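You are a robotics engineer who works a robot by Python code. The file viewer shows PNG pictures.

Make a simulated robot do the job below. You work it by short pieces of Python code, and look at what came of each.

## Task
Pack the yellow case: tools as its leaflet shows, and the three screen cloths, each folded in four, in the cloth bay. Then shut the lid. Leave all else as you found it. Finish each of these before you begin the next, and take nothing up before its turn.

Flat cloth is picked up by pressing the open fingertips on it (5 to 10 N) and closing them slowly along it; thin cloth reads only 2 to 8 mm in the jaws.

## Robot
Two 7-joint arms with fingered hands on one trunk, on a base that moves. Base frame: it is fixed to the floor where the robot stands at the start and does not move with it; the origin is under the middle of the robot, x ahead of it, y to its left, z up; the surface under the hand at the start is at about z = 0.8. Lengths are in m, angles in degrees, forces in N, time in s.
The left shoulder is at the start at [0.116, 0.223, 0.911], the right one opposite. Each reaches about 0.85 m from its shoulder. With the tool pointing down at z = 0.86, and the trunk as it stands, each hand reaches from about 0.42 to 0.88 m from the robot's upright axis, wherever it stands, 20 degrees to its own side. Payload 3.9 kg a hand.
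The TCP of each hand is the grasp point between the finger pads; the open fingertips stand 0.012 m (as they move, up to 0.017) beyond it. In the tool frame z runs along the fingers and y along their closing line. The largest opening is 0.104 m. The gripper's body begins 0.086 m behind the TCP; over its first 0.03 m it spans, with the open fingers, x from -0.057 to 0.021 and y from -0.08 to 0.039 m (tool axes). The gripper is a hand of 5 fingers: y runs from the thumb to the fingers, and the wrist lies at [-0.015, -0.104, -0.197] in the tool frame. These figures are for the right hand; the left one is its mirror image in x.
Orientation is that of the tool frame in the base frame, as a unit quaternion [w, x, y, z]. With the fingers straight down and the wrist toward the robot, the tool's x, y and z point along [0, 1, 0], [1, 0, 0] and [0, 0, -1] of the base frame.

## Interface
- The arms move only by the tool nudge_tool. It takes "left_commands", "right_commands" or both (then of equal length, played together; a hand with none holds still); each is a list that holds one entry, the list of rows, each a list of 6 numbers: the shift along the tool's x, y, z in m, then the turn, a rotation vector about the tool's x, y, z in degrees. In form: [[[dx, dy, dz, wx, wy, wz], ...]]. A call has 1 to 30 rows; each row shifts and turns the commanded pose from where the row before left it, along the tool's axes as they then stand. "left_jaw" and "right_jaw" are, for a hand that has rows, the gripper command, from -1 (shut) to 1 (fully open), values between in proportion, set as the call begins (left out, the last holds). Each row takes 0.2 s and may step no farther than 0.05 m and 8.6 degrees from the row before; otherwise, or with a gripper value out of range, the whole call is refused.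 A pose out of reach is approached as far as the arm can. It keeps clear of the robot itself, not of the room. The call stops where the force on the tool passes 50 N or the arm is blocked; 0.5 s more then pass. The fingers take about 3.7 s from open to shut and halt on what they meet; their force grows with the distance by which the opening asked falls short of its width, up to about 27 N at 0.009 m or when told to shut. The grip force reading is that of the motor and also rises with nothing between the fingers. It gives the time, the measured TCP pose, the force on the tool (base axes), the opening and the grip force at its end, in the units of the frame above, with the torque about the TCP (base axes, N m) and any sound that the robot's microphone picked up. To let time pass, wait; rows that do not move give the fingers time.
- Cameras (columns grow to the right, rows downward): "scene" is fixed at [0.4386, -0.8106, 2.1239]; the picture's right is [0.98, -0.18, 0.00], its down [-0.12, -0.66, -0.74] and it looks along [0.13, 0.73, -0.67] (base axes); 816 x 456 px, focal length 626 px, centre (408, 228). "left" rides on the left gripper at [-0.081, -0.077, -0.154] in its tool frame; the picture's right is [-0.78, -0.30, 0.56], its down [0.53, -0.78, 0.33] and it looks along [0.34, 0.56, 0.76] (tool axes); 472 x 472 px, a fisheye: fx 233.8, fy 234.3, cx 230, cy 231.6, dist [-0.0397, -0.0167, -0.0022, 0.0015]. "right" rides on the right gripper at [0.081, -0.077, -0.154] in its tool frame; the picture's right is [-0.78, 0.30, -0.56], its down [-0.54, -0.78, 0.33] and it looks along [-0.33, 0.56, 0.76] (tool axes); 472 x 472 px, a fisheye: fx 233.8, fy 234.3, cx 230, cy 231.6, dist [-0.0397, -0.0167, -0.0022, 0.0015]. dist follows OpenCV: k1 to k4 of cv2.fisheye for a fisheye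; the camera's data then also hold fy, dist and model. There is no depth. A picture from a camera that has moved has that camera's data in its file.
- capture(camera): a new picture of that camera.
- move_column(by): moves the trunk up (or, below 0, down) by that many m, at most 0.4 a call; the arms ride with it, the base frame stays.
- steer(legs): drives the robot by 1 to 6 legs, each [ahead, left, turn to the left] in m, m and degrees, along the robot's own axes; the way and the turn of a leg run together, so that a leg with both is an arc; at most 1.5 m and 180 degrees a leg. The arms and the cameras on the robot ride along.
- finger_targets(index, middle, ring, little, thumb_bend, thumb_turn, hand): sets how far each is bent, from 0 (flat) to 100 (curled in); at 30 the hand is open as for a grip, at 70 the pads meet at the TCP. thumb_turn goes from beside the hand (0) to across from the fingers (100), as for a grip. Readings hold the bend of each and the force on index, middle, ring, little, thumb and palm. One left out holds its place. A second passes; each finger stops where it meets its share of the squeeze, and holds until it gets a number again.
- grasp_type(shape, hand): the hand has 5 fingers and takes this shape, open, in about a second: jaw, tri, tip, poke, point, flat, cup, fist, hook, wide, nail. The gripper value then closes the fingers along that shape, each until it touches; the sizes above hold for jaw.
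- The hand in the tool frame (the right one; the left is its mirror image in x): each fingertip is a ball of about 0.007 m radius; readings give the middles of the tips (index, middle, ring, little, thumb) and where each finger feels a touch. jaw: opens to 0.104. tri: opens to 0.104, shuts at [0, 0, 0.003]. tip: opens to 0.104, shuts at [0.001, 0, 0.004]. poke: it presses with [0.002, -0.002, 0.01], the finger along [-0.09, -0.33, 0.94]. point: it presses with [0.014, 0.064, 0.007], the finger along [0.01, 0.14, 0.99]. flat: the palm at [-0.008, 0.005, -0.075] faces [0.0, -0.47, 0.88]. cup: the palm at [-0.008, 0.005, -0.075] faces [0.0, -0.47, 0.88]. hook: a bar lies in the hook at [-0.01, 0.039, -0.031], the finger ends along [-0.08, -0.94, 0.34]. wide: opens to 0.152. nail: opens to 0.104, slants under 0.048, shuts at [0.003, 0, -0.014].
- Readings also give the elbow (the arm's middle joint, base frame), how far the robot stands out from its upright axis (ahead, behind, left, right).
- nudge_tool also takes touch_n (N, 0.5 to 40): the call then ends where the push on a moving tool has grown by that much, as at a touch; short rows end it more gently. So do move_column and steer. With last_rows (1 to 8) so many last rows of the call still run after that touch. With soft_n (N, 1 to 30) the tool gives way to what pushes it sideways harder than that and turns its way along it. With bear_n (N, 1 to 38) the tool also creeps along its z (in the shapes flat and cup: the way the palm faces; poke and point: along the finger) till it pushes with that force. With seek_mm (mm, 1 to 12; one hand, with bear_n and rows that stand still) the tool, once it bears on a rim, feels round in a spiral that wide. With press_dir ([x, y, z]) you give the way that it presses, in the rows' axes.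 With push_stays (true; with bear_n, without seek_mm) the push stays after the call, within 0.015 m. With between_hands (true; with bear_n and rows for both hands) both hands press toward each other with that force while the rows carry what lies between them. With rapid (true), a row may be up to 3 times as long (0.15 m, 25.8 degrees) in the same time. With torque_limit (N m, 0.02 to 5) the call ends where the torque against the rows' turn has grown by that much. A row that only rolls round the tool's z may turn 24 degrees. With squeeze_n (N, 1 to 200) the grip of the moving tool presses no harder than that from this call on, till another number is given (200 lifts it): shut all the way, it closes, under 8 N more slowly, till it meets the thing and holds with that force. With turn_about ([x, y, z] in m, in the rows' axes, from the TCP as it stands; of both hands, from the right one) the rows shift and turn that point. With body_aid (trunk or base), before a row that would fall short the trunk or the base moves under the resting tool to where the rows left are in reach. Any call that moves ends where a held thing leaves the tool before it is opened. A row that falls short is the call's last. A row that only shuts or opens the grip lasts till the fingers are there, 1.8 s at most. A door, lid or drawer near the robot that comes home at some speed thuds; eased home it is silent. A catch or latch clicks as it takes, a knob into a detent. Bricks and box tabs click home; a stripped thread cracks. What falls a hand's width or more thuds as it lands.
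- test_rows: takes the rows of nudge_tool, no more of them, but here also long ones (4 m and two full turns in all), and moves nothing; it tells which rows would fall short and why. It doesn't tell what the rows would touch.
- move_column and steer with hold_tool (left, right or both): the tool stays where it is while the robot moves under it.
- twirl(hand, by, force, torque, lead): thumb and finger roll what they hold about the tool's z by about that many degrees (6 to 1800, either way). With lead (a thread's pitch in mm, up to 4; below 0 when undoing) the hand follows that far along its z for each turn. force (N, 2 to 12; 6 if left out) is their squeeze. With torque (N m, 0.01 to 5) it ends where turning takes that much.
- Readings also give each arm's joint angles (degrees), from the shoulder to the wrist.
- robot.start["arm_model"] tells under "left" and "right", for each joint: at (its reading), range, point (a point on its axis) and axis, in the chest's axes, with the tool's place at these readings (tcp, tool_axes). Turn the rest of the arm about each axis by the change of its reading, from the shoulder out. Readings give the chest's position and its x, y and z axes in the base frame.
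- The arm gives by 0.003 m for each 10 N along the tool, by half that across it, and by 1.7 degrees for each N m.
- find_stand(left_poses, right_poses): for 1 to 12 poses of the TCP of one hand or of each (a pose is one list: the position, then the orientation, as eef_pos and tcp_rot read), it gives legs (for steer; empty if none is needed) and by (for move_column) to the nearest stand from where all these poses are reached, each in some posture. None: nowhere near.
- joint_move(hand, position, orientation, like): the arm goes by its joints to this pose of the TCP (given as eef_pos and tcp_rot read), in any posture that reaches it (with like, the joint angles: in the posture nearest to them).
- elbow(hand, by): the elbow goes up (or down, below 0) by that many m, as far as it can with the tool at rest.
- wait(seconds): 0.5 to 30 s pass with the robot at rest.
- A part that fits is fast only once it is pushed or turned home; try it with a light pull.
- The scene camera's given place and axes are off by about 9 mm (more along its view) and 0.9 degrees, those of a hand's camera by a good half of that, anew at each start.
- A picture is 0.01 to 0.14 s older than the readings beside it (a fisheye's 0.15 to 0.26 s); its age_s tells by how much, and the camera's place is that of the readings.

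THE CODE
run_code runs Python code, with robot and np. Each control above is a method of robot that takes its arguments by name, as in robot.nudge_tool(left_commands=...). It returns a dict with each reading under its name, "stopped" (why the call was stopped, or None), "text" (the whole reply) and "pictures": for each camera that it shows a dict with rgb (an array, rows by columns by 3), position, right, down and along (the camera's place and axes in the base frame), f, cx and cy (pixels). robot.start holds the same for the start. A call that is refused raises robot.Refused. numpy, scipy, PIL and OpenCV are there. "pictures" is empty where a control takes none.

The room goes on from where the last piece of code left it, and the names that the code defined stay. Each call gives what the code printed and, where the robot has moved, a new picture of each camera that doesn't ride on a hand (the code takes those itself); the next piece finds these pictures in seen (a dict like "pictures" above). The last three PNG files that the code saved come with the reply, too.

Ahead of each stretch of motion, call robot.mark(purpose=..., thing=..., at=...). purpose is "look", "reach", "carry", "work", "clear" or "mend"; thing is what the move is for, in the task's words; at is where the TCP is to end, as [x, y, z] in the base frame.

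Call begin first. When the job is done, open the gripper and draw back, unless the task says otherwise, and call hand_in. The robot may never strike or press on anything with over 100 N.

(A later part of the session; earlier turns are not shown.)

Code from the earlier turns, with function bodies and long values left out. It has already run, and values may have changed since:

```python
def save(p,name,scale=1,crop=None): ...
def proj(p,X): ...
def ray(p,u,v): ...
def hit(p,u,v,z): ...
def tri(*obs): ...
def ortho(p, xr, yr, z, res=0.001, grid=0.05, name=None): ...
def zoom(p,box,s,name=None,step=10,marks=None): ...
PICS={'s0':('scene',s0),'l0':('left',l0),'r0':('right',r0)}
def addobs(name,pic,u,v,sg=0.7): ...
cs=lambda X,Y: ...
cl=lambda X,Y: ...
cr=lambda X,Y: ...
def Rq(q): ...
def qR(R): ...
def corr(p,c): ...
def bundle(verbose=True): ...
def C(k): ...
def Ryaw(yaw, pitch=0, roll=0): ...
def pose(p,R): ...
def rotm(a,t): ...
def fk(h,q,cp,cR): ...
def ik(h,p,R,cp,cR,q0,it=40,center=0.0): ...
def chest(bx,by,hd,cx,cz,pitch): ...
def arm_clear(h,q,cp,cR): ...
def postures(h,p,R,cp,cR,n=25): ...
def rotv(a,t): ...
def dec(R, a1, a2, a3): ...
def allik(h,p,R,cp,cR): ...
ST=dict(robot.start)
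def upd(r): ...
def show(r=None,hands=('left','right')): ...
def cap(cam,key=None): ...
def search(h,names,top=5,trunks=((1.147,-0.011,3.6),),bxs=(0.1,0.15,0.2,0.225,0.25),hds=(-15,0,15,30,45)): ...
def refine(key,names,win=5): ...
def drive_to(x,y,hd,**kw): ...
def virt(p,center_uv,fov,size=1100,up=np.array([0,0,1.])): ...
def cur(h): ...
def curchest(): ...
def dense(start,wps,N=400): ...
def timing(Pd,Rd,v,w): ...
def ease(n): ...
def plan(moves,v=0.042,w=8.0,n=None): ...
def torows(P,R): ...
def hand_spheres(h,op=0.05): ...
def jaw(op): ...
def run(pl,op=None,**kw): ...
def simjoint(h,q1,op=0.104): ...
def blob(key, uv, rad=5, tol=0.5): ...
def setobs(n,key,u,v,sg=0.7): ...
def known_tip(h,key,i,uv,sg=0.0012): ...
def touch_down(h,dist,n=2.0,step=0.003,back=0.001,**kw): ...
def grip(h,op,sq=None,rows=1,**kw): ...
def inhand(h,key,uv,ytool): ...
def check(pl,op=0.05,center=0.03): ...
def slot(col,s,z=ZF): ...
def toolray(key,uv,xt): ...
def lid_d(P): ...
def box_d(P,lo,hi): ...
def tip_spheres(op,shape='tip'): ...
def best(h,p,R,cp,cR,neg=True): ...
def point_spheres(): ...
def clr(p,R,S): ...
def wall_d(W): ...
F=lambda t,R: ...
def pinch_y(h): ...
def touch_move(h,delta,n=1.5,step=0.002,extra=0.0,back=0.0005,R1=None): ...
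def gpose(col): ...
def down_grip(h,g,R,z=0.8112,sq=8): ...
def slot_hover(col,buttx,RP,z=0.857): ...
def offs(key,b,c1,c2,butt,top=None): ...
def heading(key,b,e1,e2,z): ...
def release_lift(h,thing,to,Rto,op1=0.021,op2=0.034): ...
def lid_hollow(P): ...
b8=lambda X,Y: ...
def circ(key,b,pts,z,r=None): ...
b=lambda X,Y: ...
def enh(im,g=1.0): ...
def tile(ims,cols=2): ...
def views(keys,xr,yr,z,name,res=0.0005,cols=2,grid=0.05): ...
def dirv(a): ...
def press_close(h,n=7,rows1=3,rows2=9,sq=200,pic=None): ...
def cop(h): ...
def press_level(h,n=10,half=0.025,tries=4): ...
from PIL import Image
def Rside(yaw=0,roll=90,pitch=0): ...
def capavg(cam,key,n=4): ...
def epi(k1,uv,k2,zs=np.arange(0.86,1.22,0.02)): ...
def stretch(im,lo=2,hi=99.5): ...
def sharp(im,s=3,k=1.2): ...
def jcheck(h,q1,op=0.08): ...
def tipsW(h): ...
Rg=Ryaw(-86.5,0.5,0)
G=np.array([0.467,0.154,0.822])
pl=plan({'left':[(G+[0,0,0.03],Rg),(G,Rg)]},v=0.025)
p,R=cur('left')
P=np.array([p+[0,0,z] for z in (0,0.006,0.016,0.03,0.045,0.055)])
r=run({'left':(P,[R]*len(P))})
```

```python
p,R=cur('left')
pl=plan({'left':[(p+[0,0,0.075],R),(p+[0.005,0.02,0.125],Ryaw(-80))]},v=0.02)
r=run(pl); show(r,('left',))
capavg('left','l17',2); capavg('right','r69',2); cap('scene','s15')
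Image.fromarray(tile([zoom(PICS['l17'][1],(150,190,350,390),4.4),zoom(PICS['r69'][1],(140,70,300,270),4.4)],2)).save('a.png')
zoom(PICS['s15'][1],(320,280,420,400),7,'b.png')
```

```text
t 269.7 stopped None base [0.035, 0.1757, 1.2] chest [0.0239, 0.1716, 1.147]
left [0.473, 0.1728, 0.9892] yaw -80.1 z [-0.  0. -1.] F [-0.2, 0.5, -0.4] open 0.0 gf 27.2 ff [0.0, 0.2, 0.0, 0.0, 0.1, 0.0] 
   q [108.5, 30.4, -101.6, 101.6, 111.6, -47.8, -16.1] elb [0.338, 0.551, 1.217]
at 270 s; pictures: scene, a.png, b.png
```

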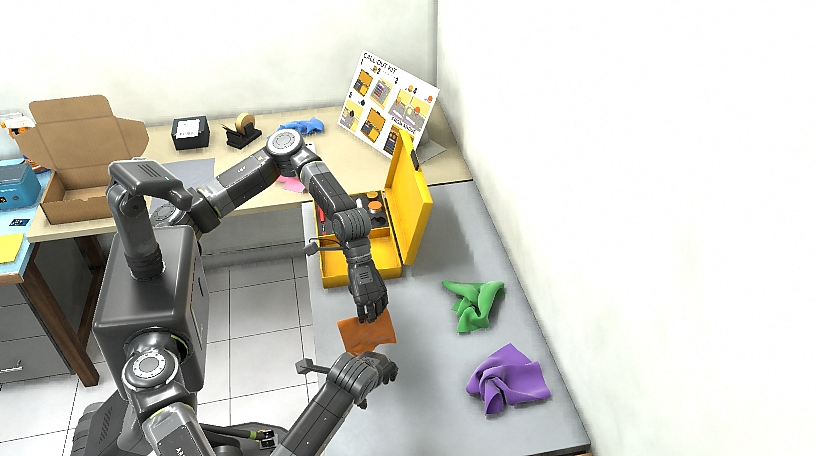

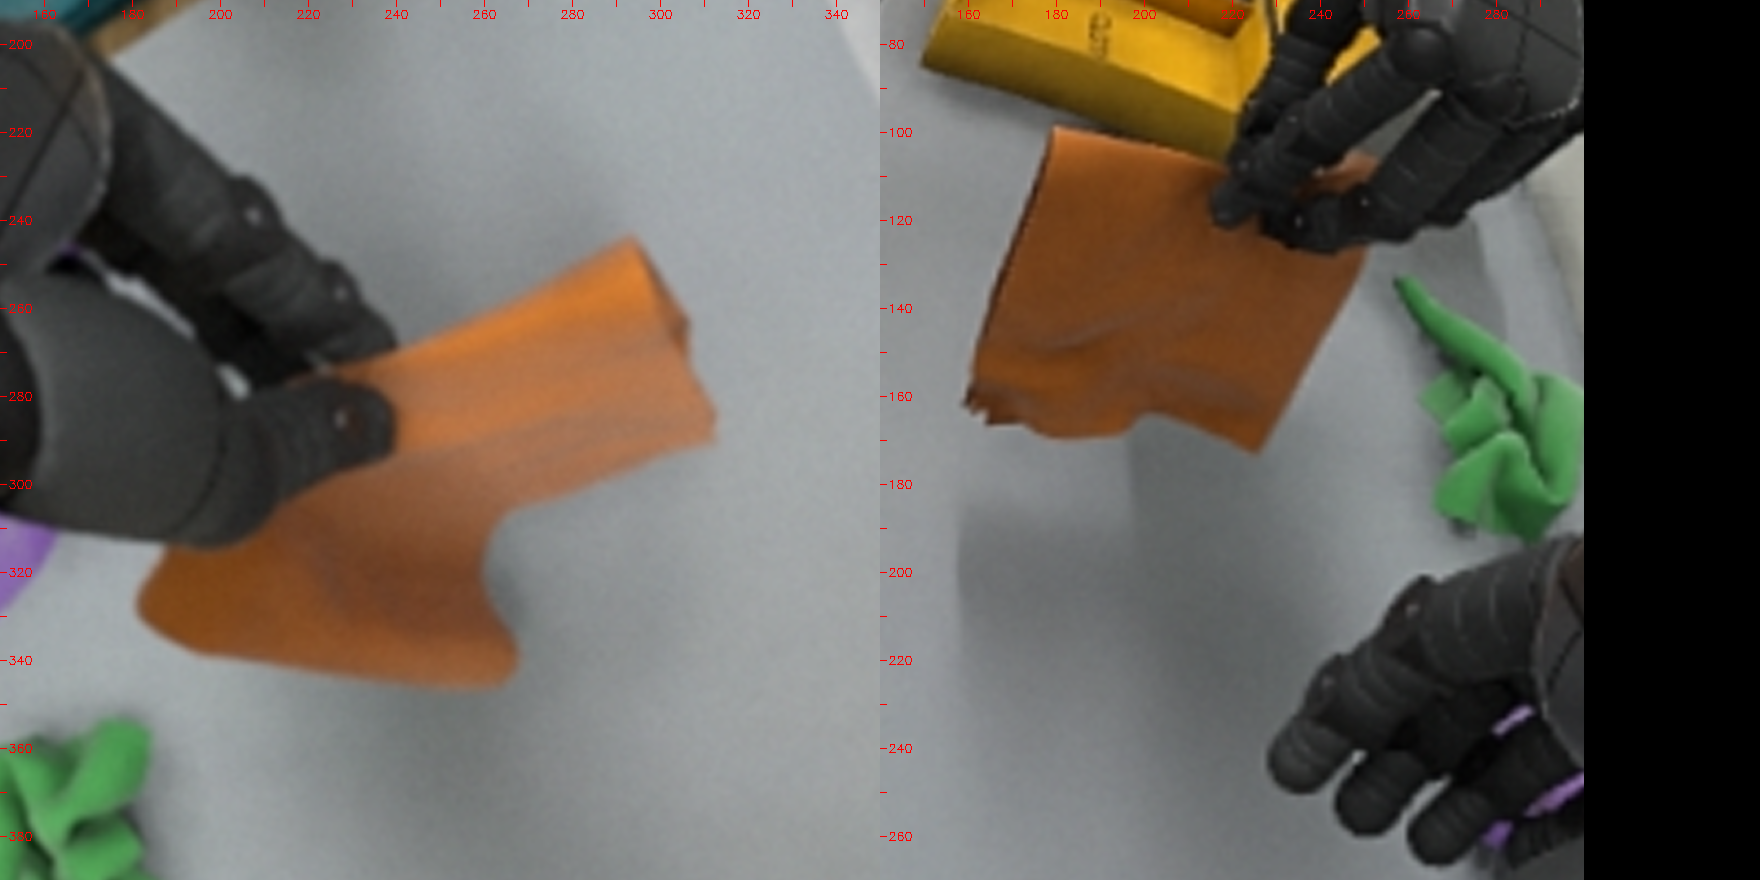

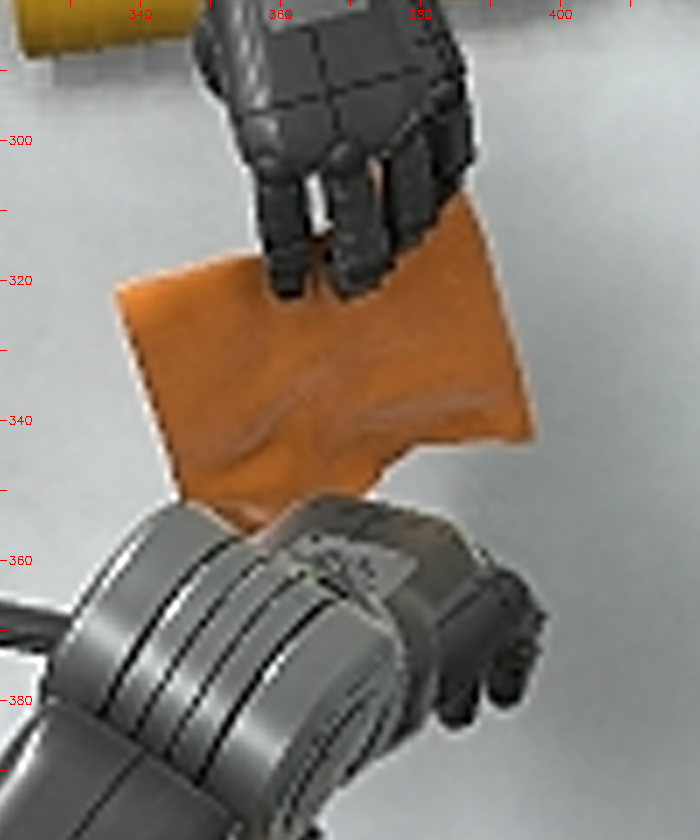

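```python
robot.mark(purpose='carry',thing='orange screen cloth',at=[0.435,0.552,0.824])
pl=plan({'left':[([0.50,0.36,1.01],Ryaw(-35)),([0.535,0.52,1.0],Ryaw(-2)),([0.555,0.551,0.96],Ryaw(1.2,-5))]},v=0.03)
if check(pl,0.0):
    r=run(pl); show(r,('left',))
    capavg('left','l18',2); capavg('right','r70',2); cap('scene','s16')
    Image.fromarray(tile([zoom(PICS['l18'][1],(130,150,390,410),3.4),zoom(PICS['s16'][1],(300,190,420,310),7.4)],2)).save('a.png')
    zoom(PICS['r70'][1],(140,10,290,130),7,'b.png')
```

```text
left rows 16 ok True jmargin 28 arm-lid 0.132 hand-lid 0.057 (row 16) zmin 0.947 wall 0.356 elbz 1.16 q [102.0, 73.0, -99.0, 106.0, 65.0, -54.0, 42.0] elb [0.16 0.7  1.16]
test: every row is in reach
t 274.7 stopped None base [0.035, 0.1757, 1.2] chest [0.0232, 0.1731, 1.1472]
left [0.5528, 0.5519, 0.9586] yaw 1.5 z [ 0.08  0.   -1.  ] F [0.2, 0.5, -0.5] open 0.0 gf 27.0 ff [0.0, 0.1, 0.1, 0.0, 0.0, 0.0] 
   q [120.7, 70.9, -122.7, 106.7, 66.8, -48.2, 46.6] elb [0.166, 0.703, 1.192]
at 275 s; pictures: scene, a.png, b.png
```

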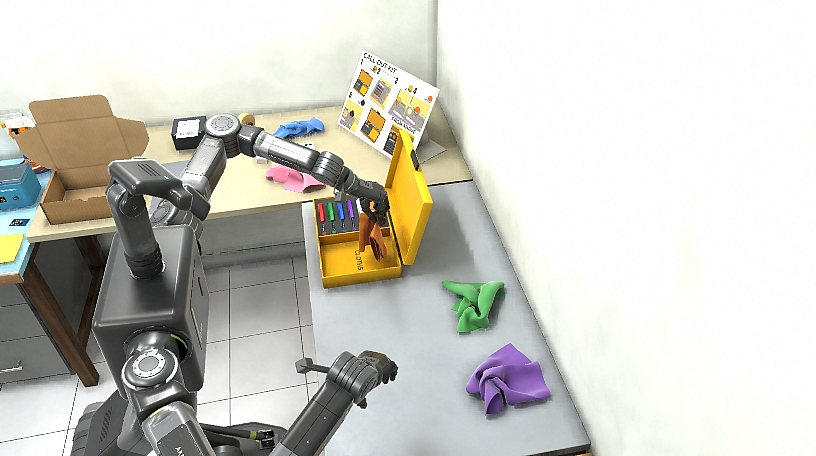

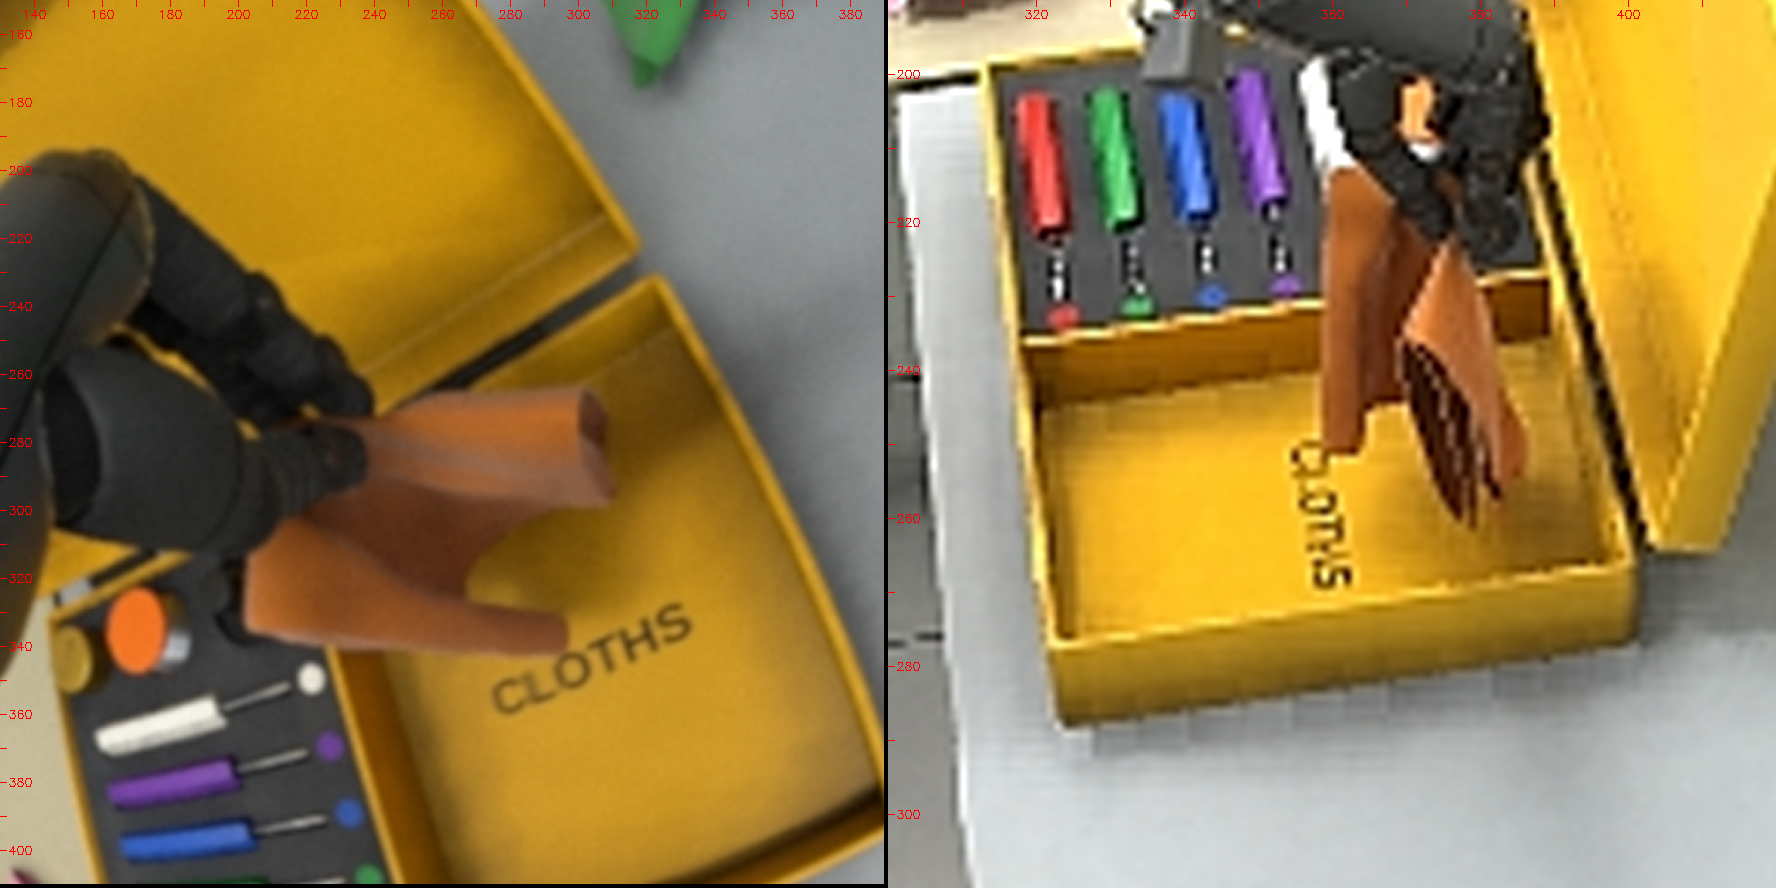

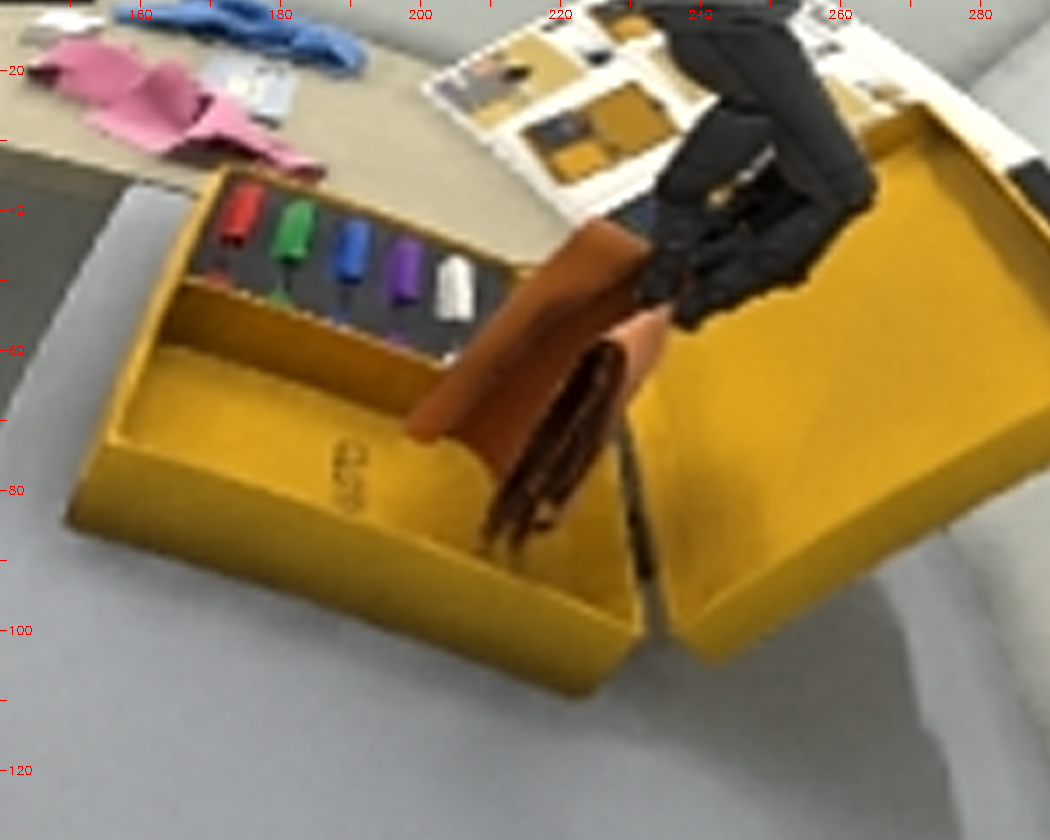

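```python
print({k:v for k,v in ST.items() if k.startswith('left') and 'bend' in k})
r=upd(robot.finger_targets(hand='left',ring=45,little=40)); show(r,('left',)); print(r['left_fingertips'])
cap('left','l19')
pl=plan({'left':[([0.445,0.551,0.962],Ryaw(1.2,14))]},v=0.02)
if check(pl,0.0):
    r=run(pl); show(r,('left',))
    capavg('left','l20',2); capavg('right','r71',2); cap('scene','s17')
    Image.fromarray(tile([zoom(PICS['l19'][1],(130,200,350,400),2.8),zoom(PICS['l20'][1],(130,200,350,400),2.8),zoom(PICS['s17'][1],(300,190,400,300),5.4)],3)).save('a.png')
    zoom(PICS['r71'][1],(140,10,290,130),7,'b.png')
```

```text
{'left_bend': [67.0, 71.0, 72.0, 72.0, 70.0, 100.0]}
t 276.1 stopped None base [0.035, 0.1757, 1.2] chest [0.0232, 0.1731, 1.1472]
left [0.5529, 0.5517, 0.9586] yaw 1.5 z [ 0.08  0.   -1.  ] F [0.2, 0.3, -0.5] open 0.0 gf 0.0 ff [0.0, 0.0, 0.0, 0.0, 0.0, 0.1] 
   q [120.8, 70.9, -122.7, 106.7, 66.9, -48.2, 46.6] elb [0.166, 0.703, 1.192]
[[-0.0073, 0.005, 0.0046], [0.012, 0.0042, 0.0038], [0.027, 0.0314, 0.0009], [0.0428, 0.0445, -0.0129], [0.001, -0.0061, 0.0034]]
left rows 7 ok True jmargin 26 arm-lid 0.134 hand-lid 0.059 (row 0) zmin 0.946 wall 0.358 elbz 1.17 q [116.0, 79.0, -108.0, 115.0, 82.0, -73.0, 37.0] elb [0.13 0.71 1.17]
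test: every row is in reach
t 278.3 stopped None base [0.035, 0.1757, 1.2] chest [0.0228, 0.1731, 1.1472]
left [0.4448, 0.5507, 0.9622] yaw 1.2 z [-0.24 -0.01 -0.97] F [0.6, 0.5, -0.3] open 0.0 gf 0.0 ff [0.1, 0.0, 0.1, 0.1, 0.0, 0.0] 
   q [125.6, 78.4, -119.5, 114.8, 82.8, -70.3, 37.3] elb [0.127, 0.715, 1.181]
at 279 s; pictures: scene, a.png, b.png
```

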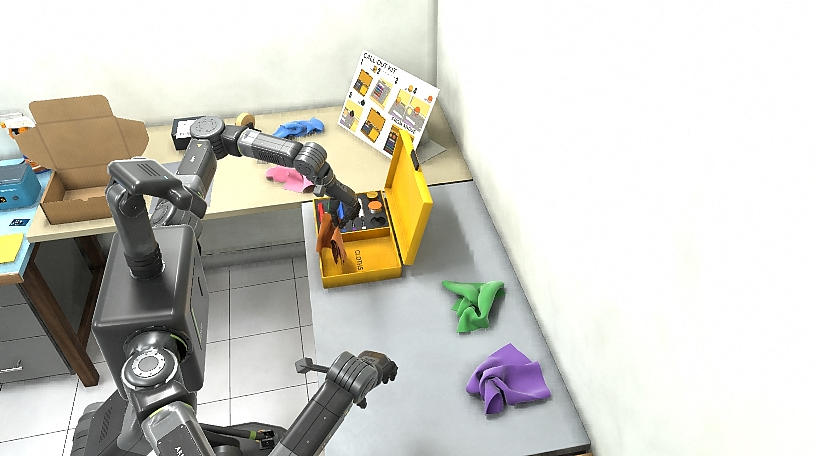

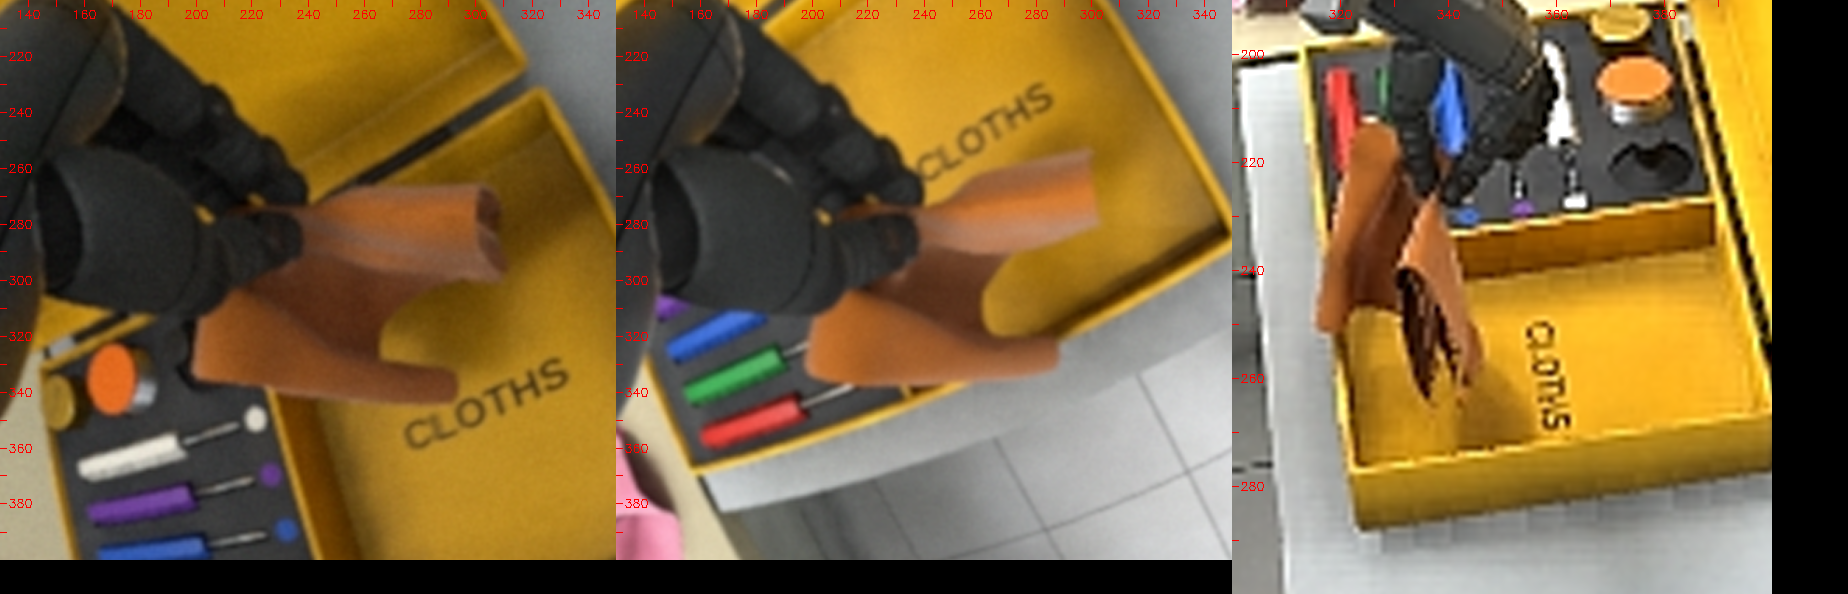

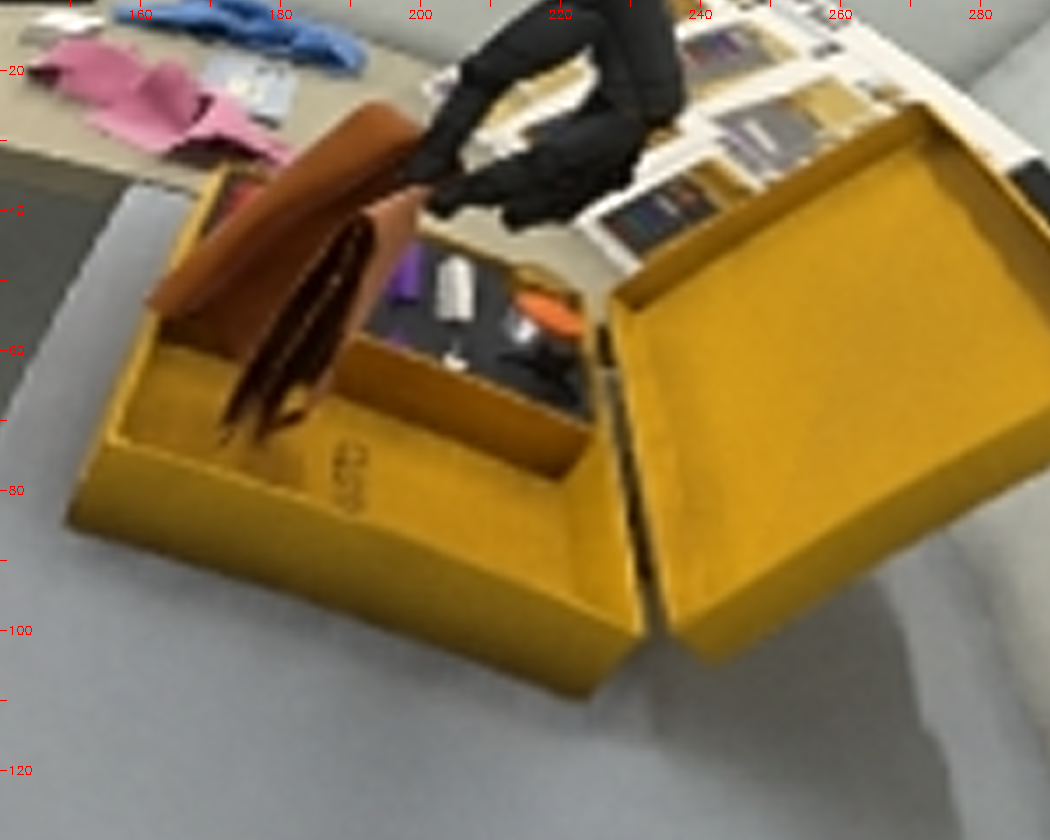

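```python
print(tri((C('l20'),288,324),(C('s17'),317.5,251),(C('r71'),161.5,53.5)))
pl=plan({'left':[([0.463,0.551,0.948],Ryaw(1.2,14)),([0.485,0.551,0.915],Ryaw(1.2,14)),([0.52,0.551,0.876],Ryaw(1.2,14)),([0.548,0.551,0.84],Ryaw(1.2,12))]},v=0.014)
if check(pl,0.03):
    r=run(pl); show(r,('left',))
    capavg('left','l21',2); capavg('right','r72',2); cap('scene','s18')
    Image.fromarray(tile([zoom(PICS['l21'][1],(130,200,400,450),3.5),zoom(PICS['s18'][1],(305,195,415,300),8.4)],2)).save('a.png')
```

```text
(array([0.37425809, 0.55065958, 0.86377968]), [0.0027290575275066863, 0.0010177574776952818, 0.003154858518233006])
left rows 13 ok True jmargin 29 arm-lid 0.075 hand-lid 0.012 (row 13) zmin 0.824 wall 0.344 elbz 1.14 q [92.0, 63.0, -104.0, 91.0, 74.0, -53.0, 36.0] elb [0.22 0.68 1.14]
test: every row is in reach
t 282.1 stopped None base [0.0349, 0.1757, 1.2] chest [0.0208, 0.1725, 1.1477]
left [0.5455, 0.5505, 0.8423] yaw 1.6 z [-0.2  -0.   -0.98] F [-9.9, 0.9, 6.2] open 0.0 gf 5.8 ff [0.0, 0.1, 11.7, 0.1, 0.1, 0.0] 
   q [103.6, 60.7, -120.4, 92.0, 77.8, -47.5, 38.5] elb [0.226, 0.677, 1.167]
at 282 s; pictures: scene, a.png
```

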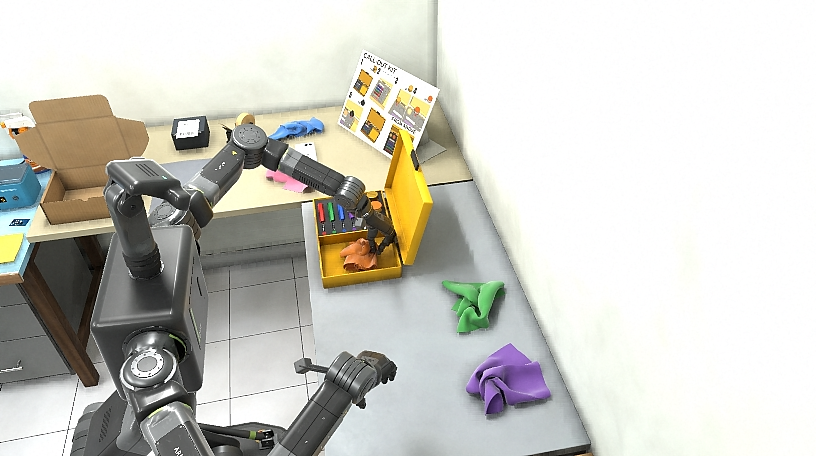

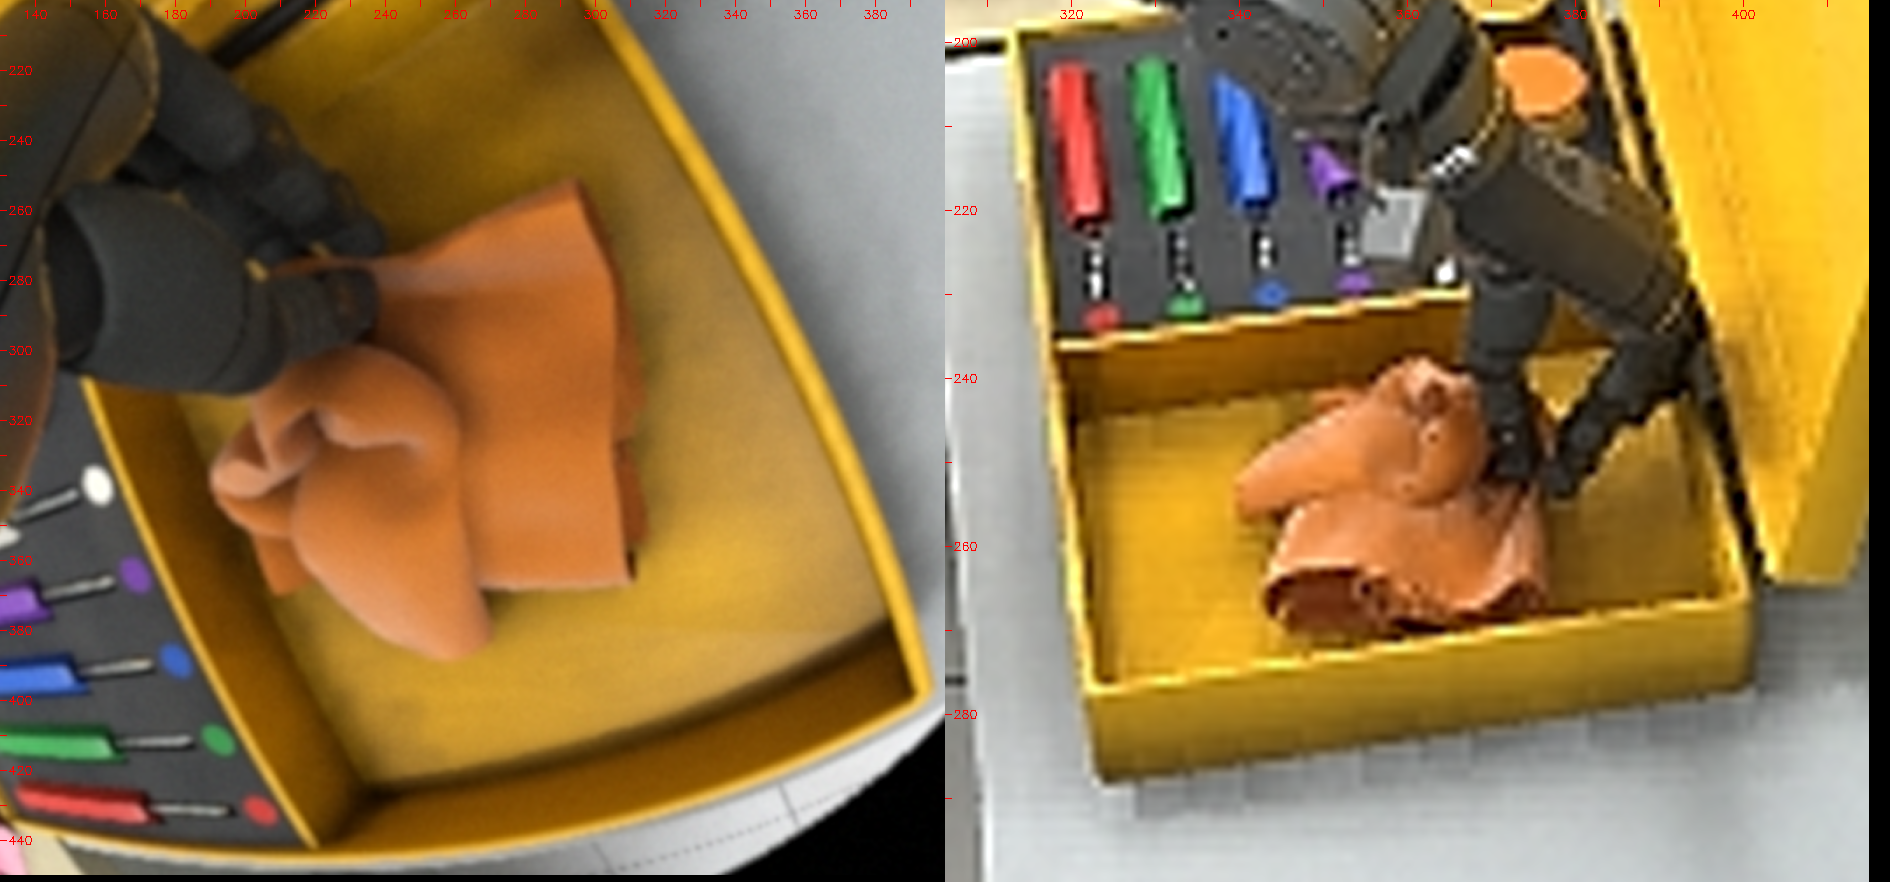

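```python
robot.mark(purpose='mend',thing='orange screen cloth',at=[0.533,0.551,0.85])
p,R=cur('left')
r=run({'left':(np.array([p,p+[-0.012,0,0.008]]),[R,R])}); show(r,('left',))
capavg('left','l22',4); capavg('right','r73',3); capavg('scene','s19',2)
print('ridge end hang1',tri((C('l17'),184,325),(C('s15'),386,308)), 'TCP 0.473 0.173 0.989')
print('open end hang1',tri((C('l17'),293,244),(C('s15'),337,321),(C('r69'),180,99)))
print('bottom far hang1',tri((C('s15'),396,343),(C('r69'),226,173)))
print('flute top hang2',tri((C('l18'),203,325),(C('s16'),361,213),(C('r70'),226,42)),'TCP .553 .552 .959')
print('flute bottom hang2',tri((C('l18'),297,337),(C('s16'),361,251),(C('r70'),200,72)))
print(hit(C('l21'),209,368,0.806),hit(C('l21'),310,365,0.81),hit(C('l21'),295,252,0.83),hit(C('l21'),265,387,0.82))
a=sharp(stretch(zoom(PICS['l22'][1],(170,230,340,400),5.5),1,99.9),5,0.8); b=zoom(PICS['s19'][1],(325,225,395,280),13); 
Image.fromarray(tile([a,b],2)).save('a.png'); zoom(PICS['r73'][1],(150,40,250,110),10,'b.png')
```

```text
t 282.9 stopped None base [0.0352, 0.1757, 1.1] chest [0.0235, 0.173, 1.1476]
left [0.5372, 0.5501, 0.8477] yaw 1.1 z [-0.21 -0.   -0.98] F [0.4, 0.6, 0.1] open 0.0 gf 0.0 ff [0.1, 0.1, 0.1, 0.1, 0.0, 0.0] 
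   q [104.7, 62.7, -120.1, 94.7, 77.2, -48.7, 38.5] elb [0.217, 0.683, 1.168]
ridge end hang1 (array([0.53335848, 0.20044022, 0.97926157]), [0.0032138559416788706, 0.003213855941678941]) TCP 0.473 0.173 0.989
open end hang1 (array([0.41033323, 0.16742388, 0.98846865]), [0.0008790350848564932, 0.002623626139473334, 0.002286186505196074])
bottom far hang1 (array([0.54836531, 0.17032934, 0.87429674]), [0.0007947786549220797, 0.0007947786549219323])
flute top hang2 (array([0.51476737, 0.57608551, 0.96752711]), [0.003854662511202449, 0.0031433528580996333, 0.0013737862809609918]) TCP .553 .552 .959
flute bottom hang2 (array([0.50000385, 0.54465893, 0.8495633 ]), [0.0008064847072856121, 0.0006079773233913071, 0.0005937457722749086])
[0.46977467 0.63410839 0.806     ] [0.44059563 0.5244457  0.81      ] [0.53886546 0.48995715 0.83      ] [0.43589838 0.57043424 0.82      ]
at 283 s; pictures: scene, a.png, b.png
```

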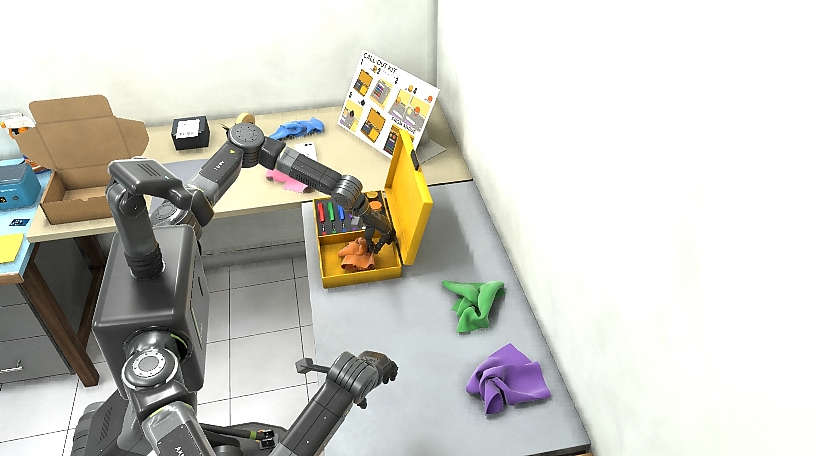

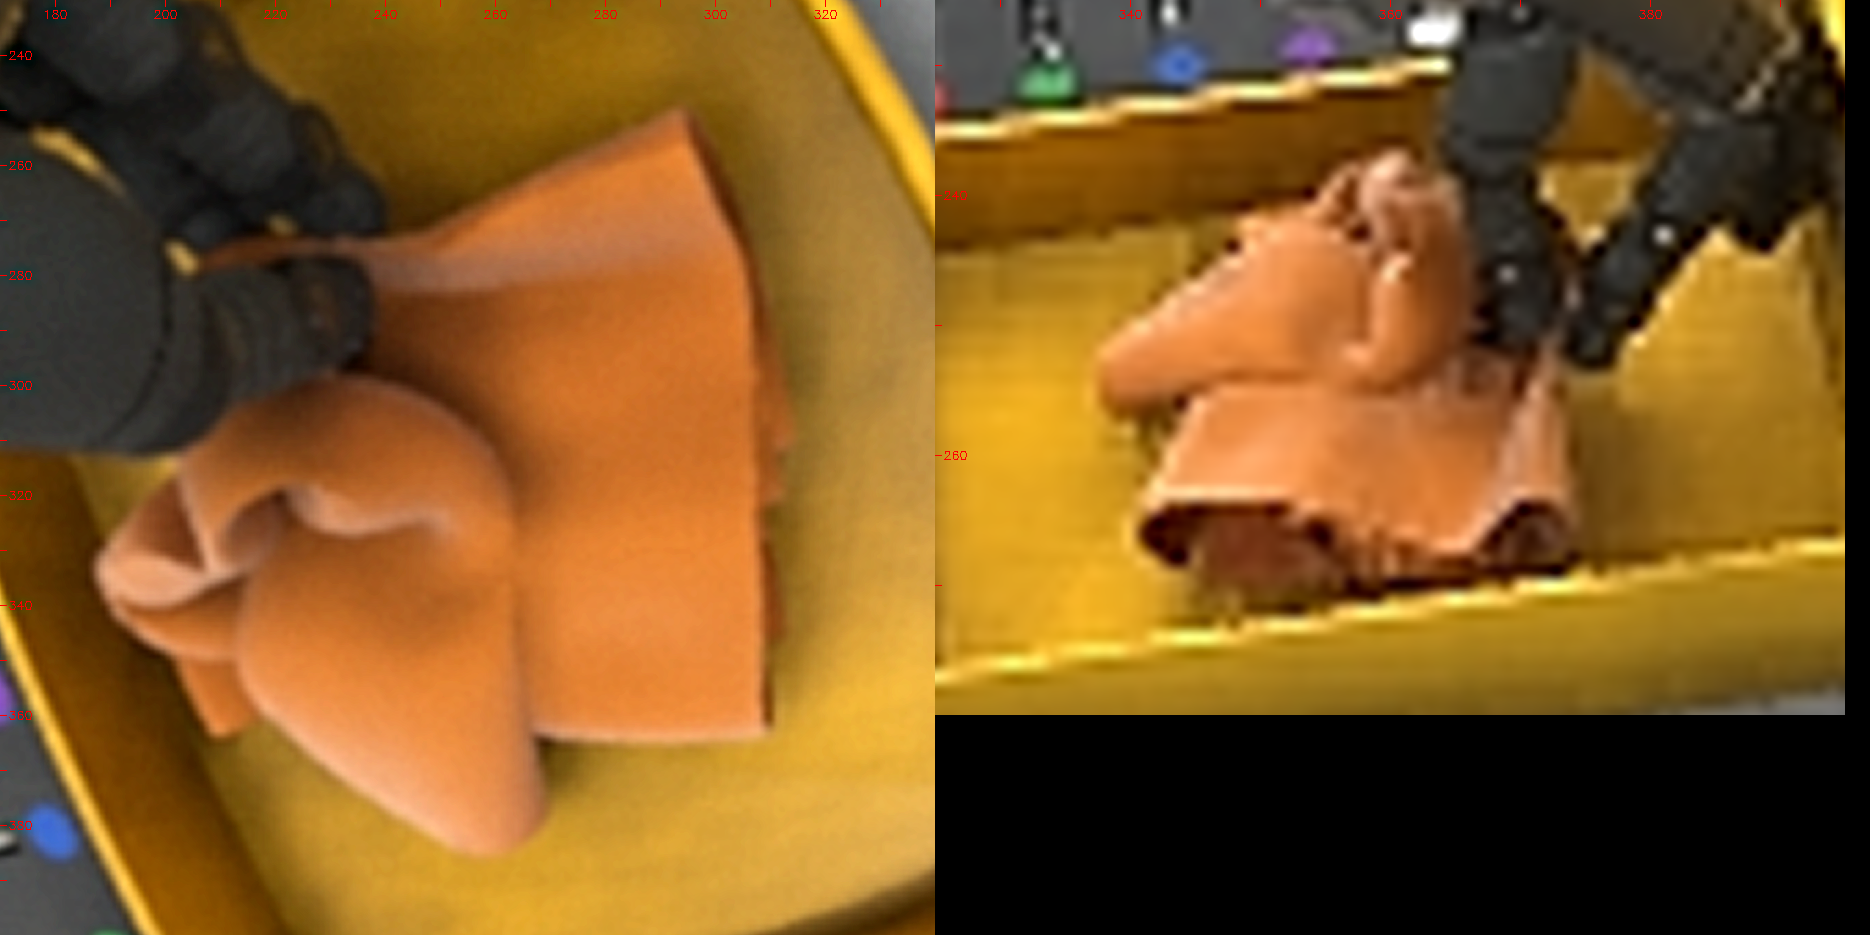

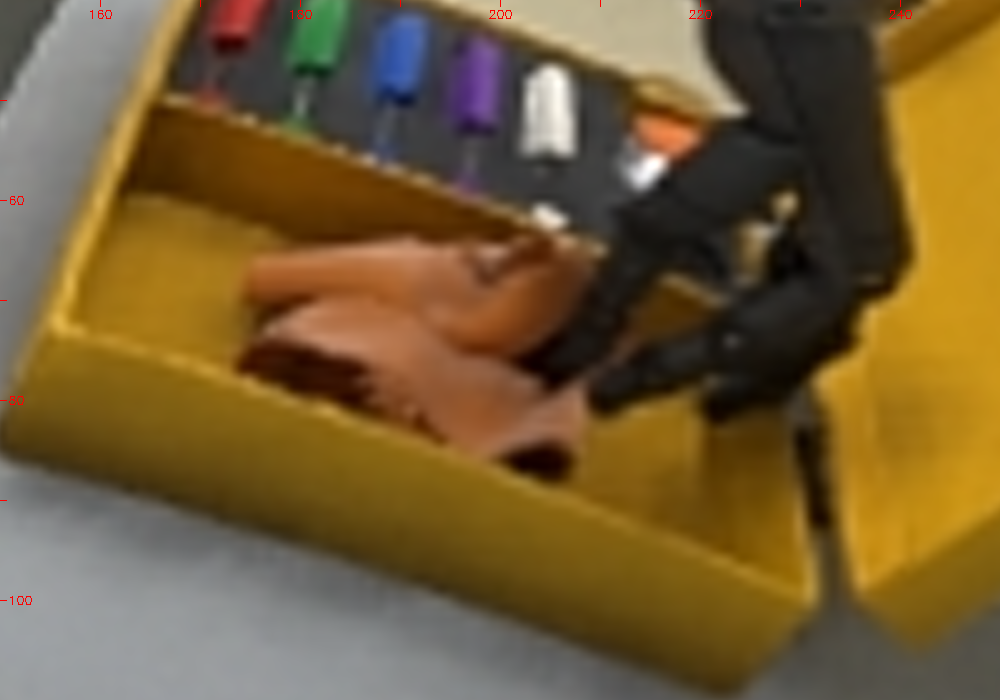

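```python
robot.mark(purpose='mend',thing='orange screen cloth',at=[0.50,0.35,0.98])
pl=plan({'left':[([0.51,0.55,0.92],Ryaw(1,10)),([0.50,0.53,1.0],Ryaw(-10,12,-8)),([0.50,0.36,0.995],Ryaw(-70,18,-25))]},v=0.025,w=6)
if check(pl,0.03):
    r=run(pl); show(r,('left',))
    capavg('left','l23',2); capavg('right','r74',2); cap('scene','s20')
    Image.fromarray(tile([zoom(PICS['l23'][1],(130,190,350,410),4),zoom(PICS['s20'][1],(320,235,420,335),8.8)],2)).save('a.png')
    zoom(PICS['r74'][1],(150,30,290,150),7,'b.png')
```

```text
left rows 19 ok True jmargin 21 arm-lid 0.087 hand-lid 0.024 (row 0) zmin 0.831 wall 0.315 elbz 1.16 q [96.0, 38.0, -85.0, 72.0, 121.0, -94.0, -29.0] elb [0.32 0.58 1.16]
test: every row is in reach
t 287.7 stopped None base [0.035, 0.1757, 1.2] chest [0.0242, 0.1721, 1.1466]
left [0.4988, 0.3614, 0.9948] yaw -77.8 z [-0.49  0.15 -0.86] F [0.3, 0.5, -0.2] open 0.0 gf 0.1 ff [0.1, 0.1, 0.0, 0.0, 0.0, 0.0] 
   q [105.1, 37.4, -102.0, 73.1, 131.5, -87.0, -33.6] elb [0.322, 0.585, 1.195]
at 288 s; pictures: scene, a.png, b.png
```

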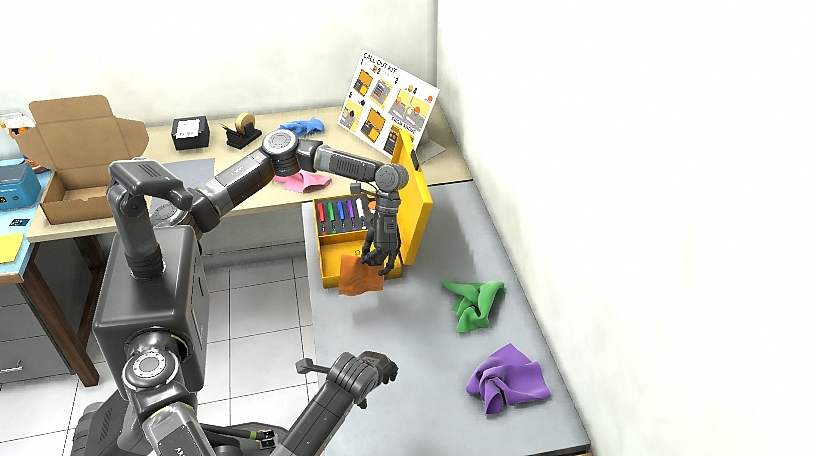

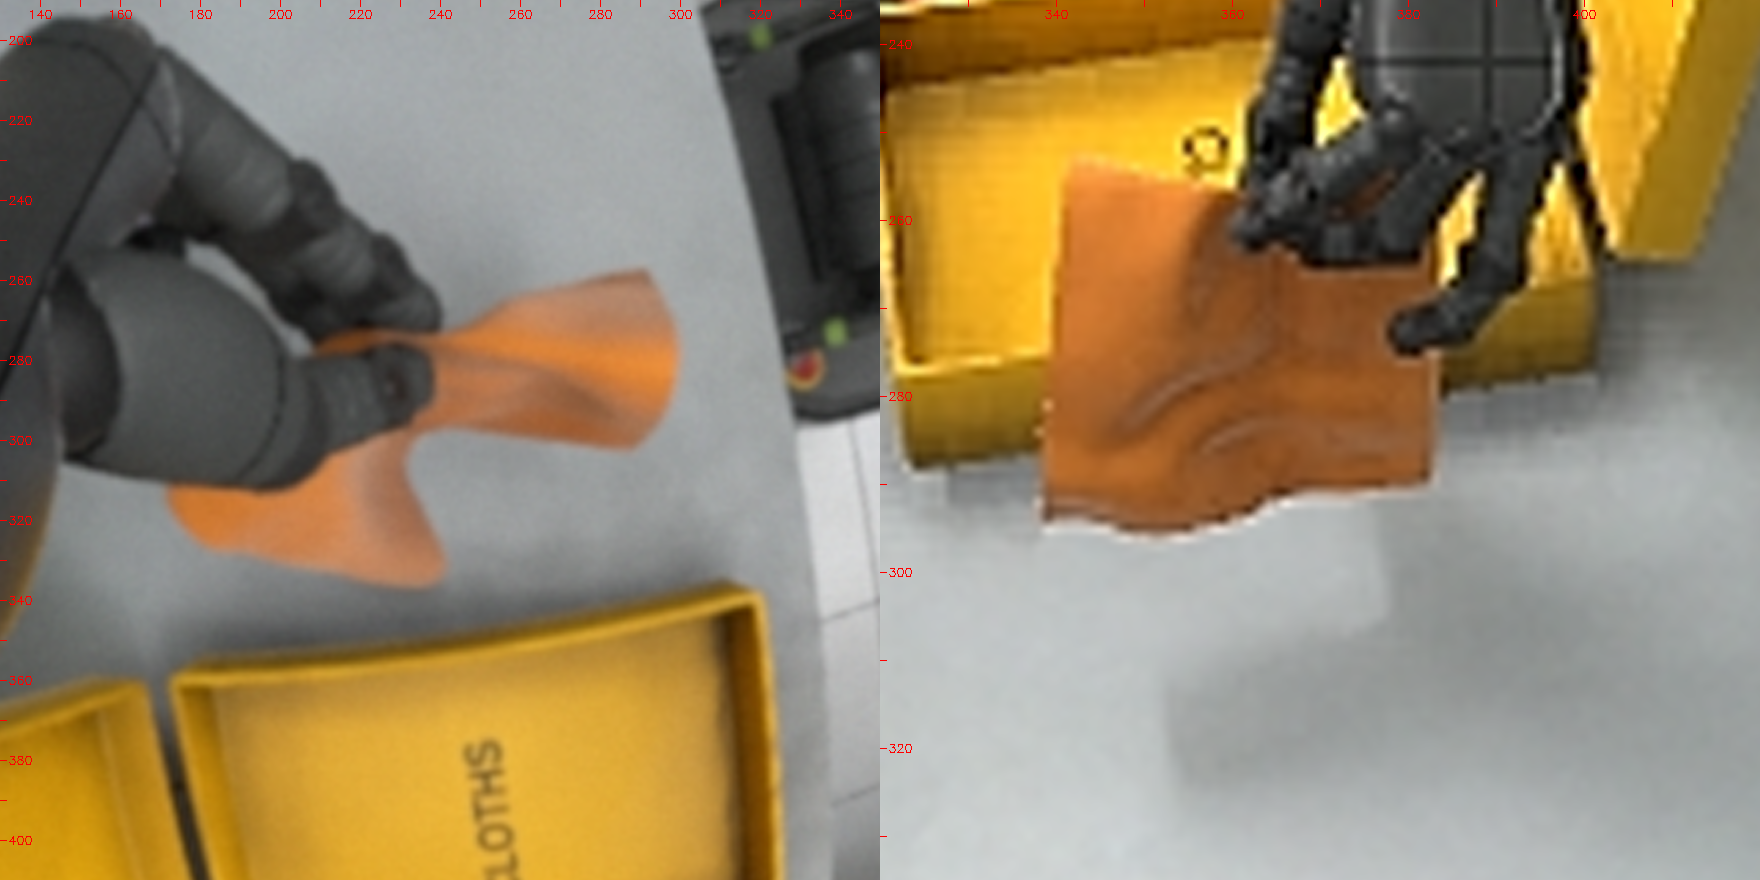

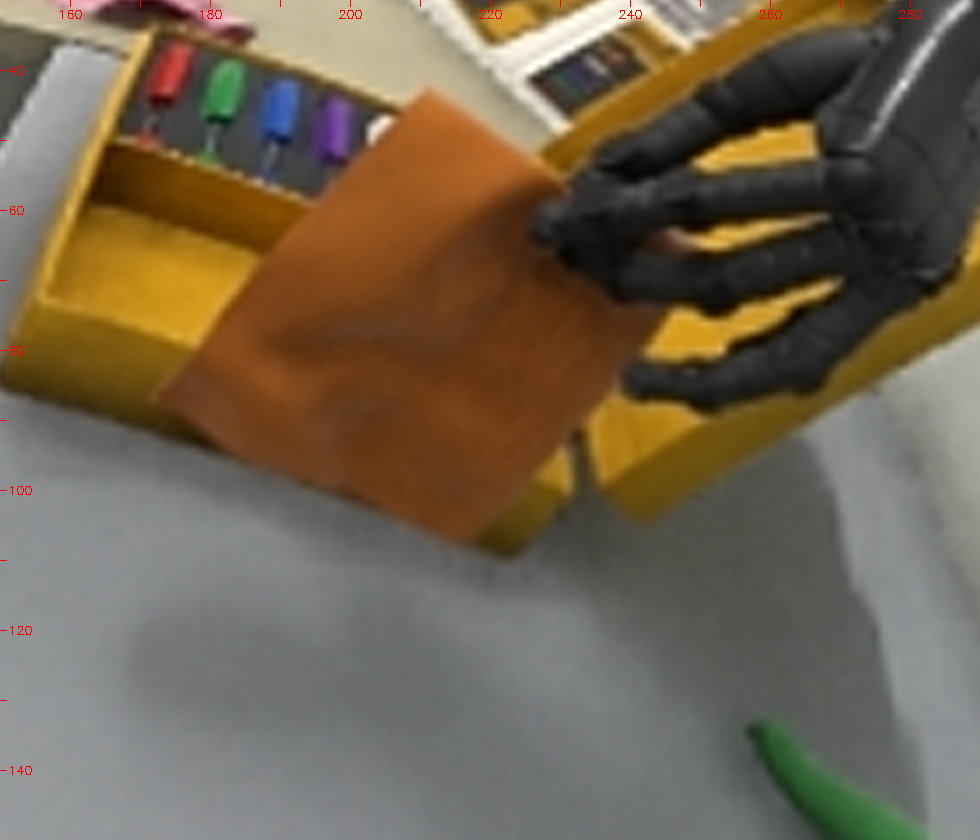

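```python
pl=plan({'left':[([0.53,0.345,0.94],Ryaw(-78,18,-25)),([0.515,0.30,0.905],Ryaw(-82,18,-22)),([0.485,0.235,0.882],Ryaw(-86,16,-15))]},v=0.016,w=4)
if check(pl,0.03):
    r=run(pl); show(r,('left',))
    capavg('left','l24',2); capavg('right','r75',2); cap('scene','s21')
    Image.fromarray(tile([zoom(PICS['l24'][1],(130,190,350,410),4),zoom(PICS['s21'][1],(320,270,420,370),8.8)],2)).save('a.png')
    zoom(PICS['r75'][1],(130,70,270,190),7,'b.png')
```

```text
left rows 15 ok True jmargin 23 arm-lid 0.052 hand-lid 0.050 (row 5) zmin 0.862 wall 0.276 elbz 1.11 q [87.0, 25.0, -89.0, 80.0, 108.0, -77.0, -32.0] elb [0.36 0.52 1.11]
test: every row is in reach
t 294.6 stopped None base [0.035, 0.1757, 1.2] chest [0.024, 0.1714, 1.1477]
left [0.4851, 0.2347, 0.8824] yaw -90.3 z [-0.27  0.26 -0.93] F [0.5, 0.6, 0.1] open 0.0 gf 0.0 ff [0.1, 0.0, 0.0, 0.0, 0.1, 0.0] 
   q [96.2, 23.5, -104.4, 79.9, 120.0, -68.1, -36.4] elb [0.363, 0.516, 1.155]
at 295 s; pictures: scene, a.png, b.png
```

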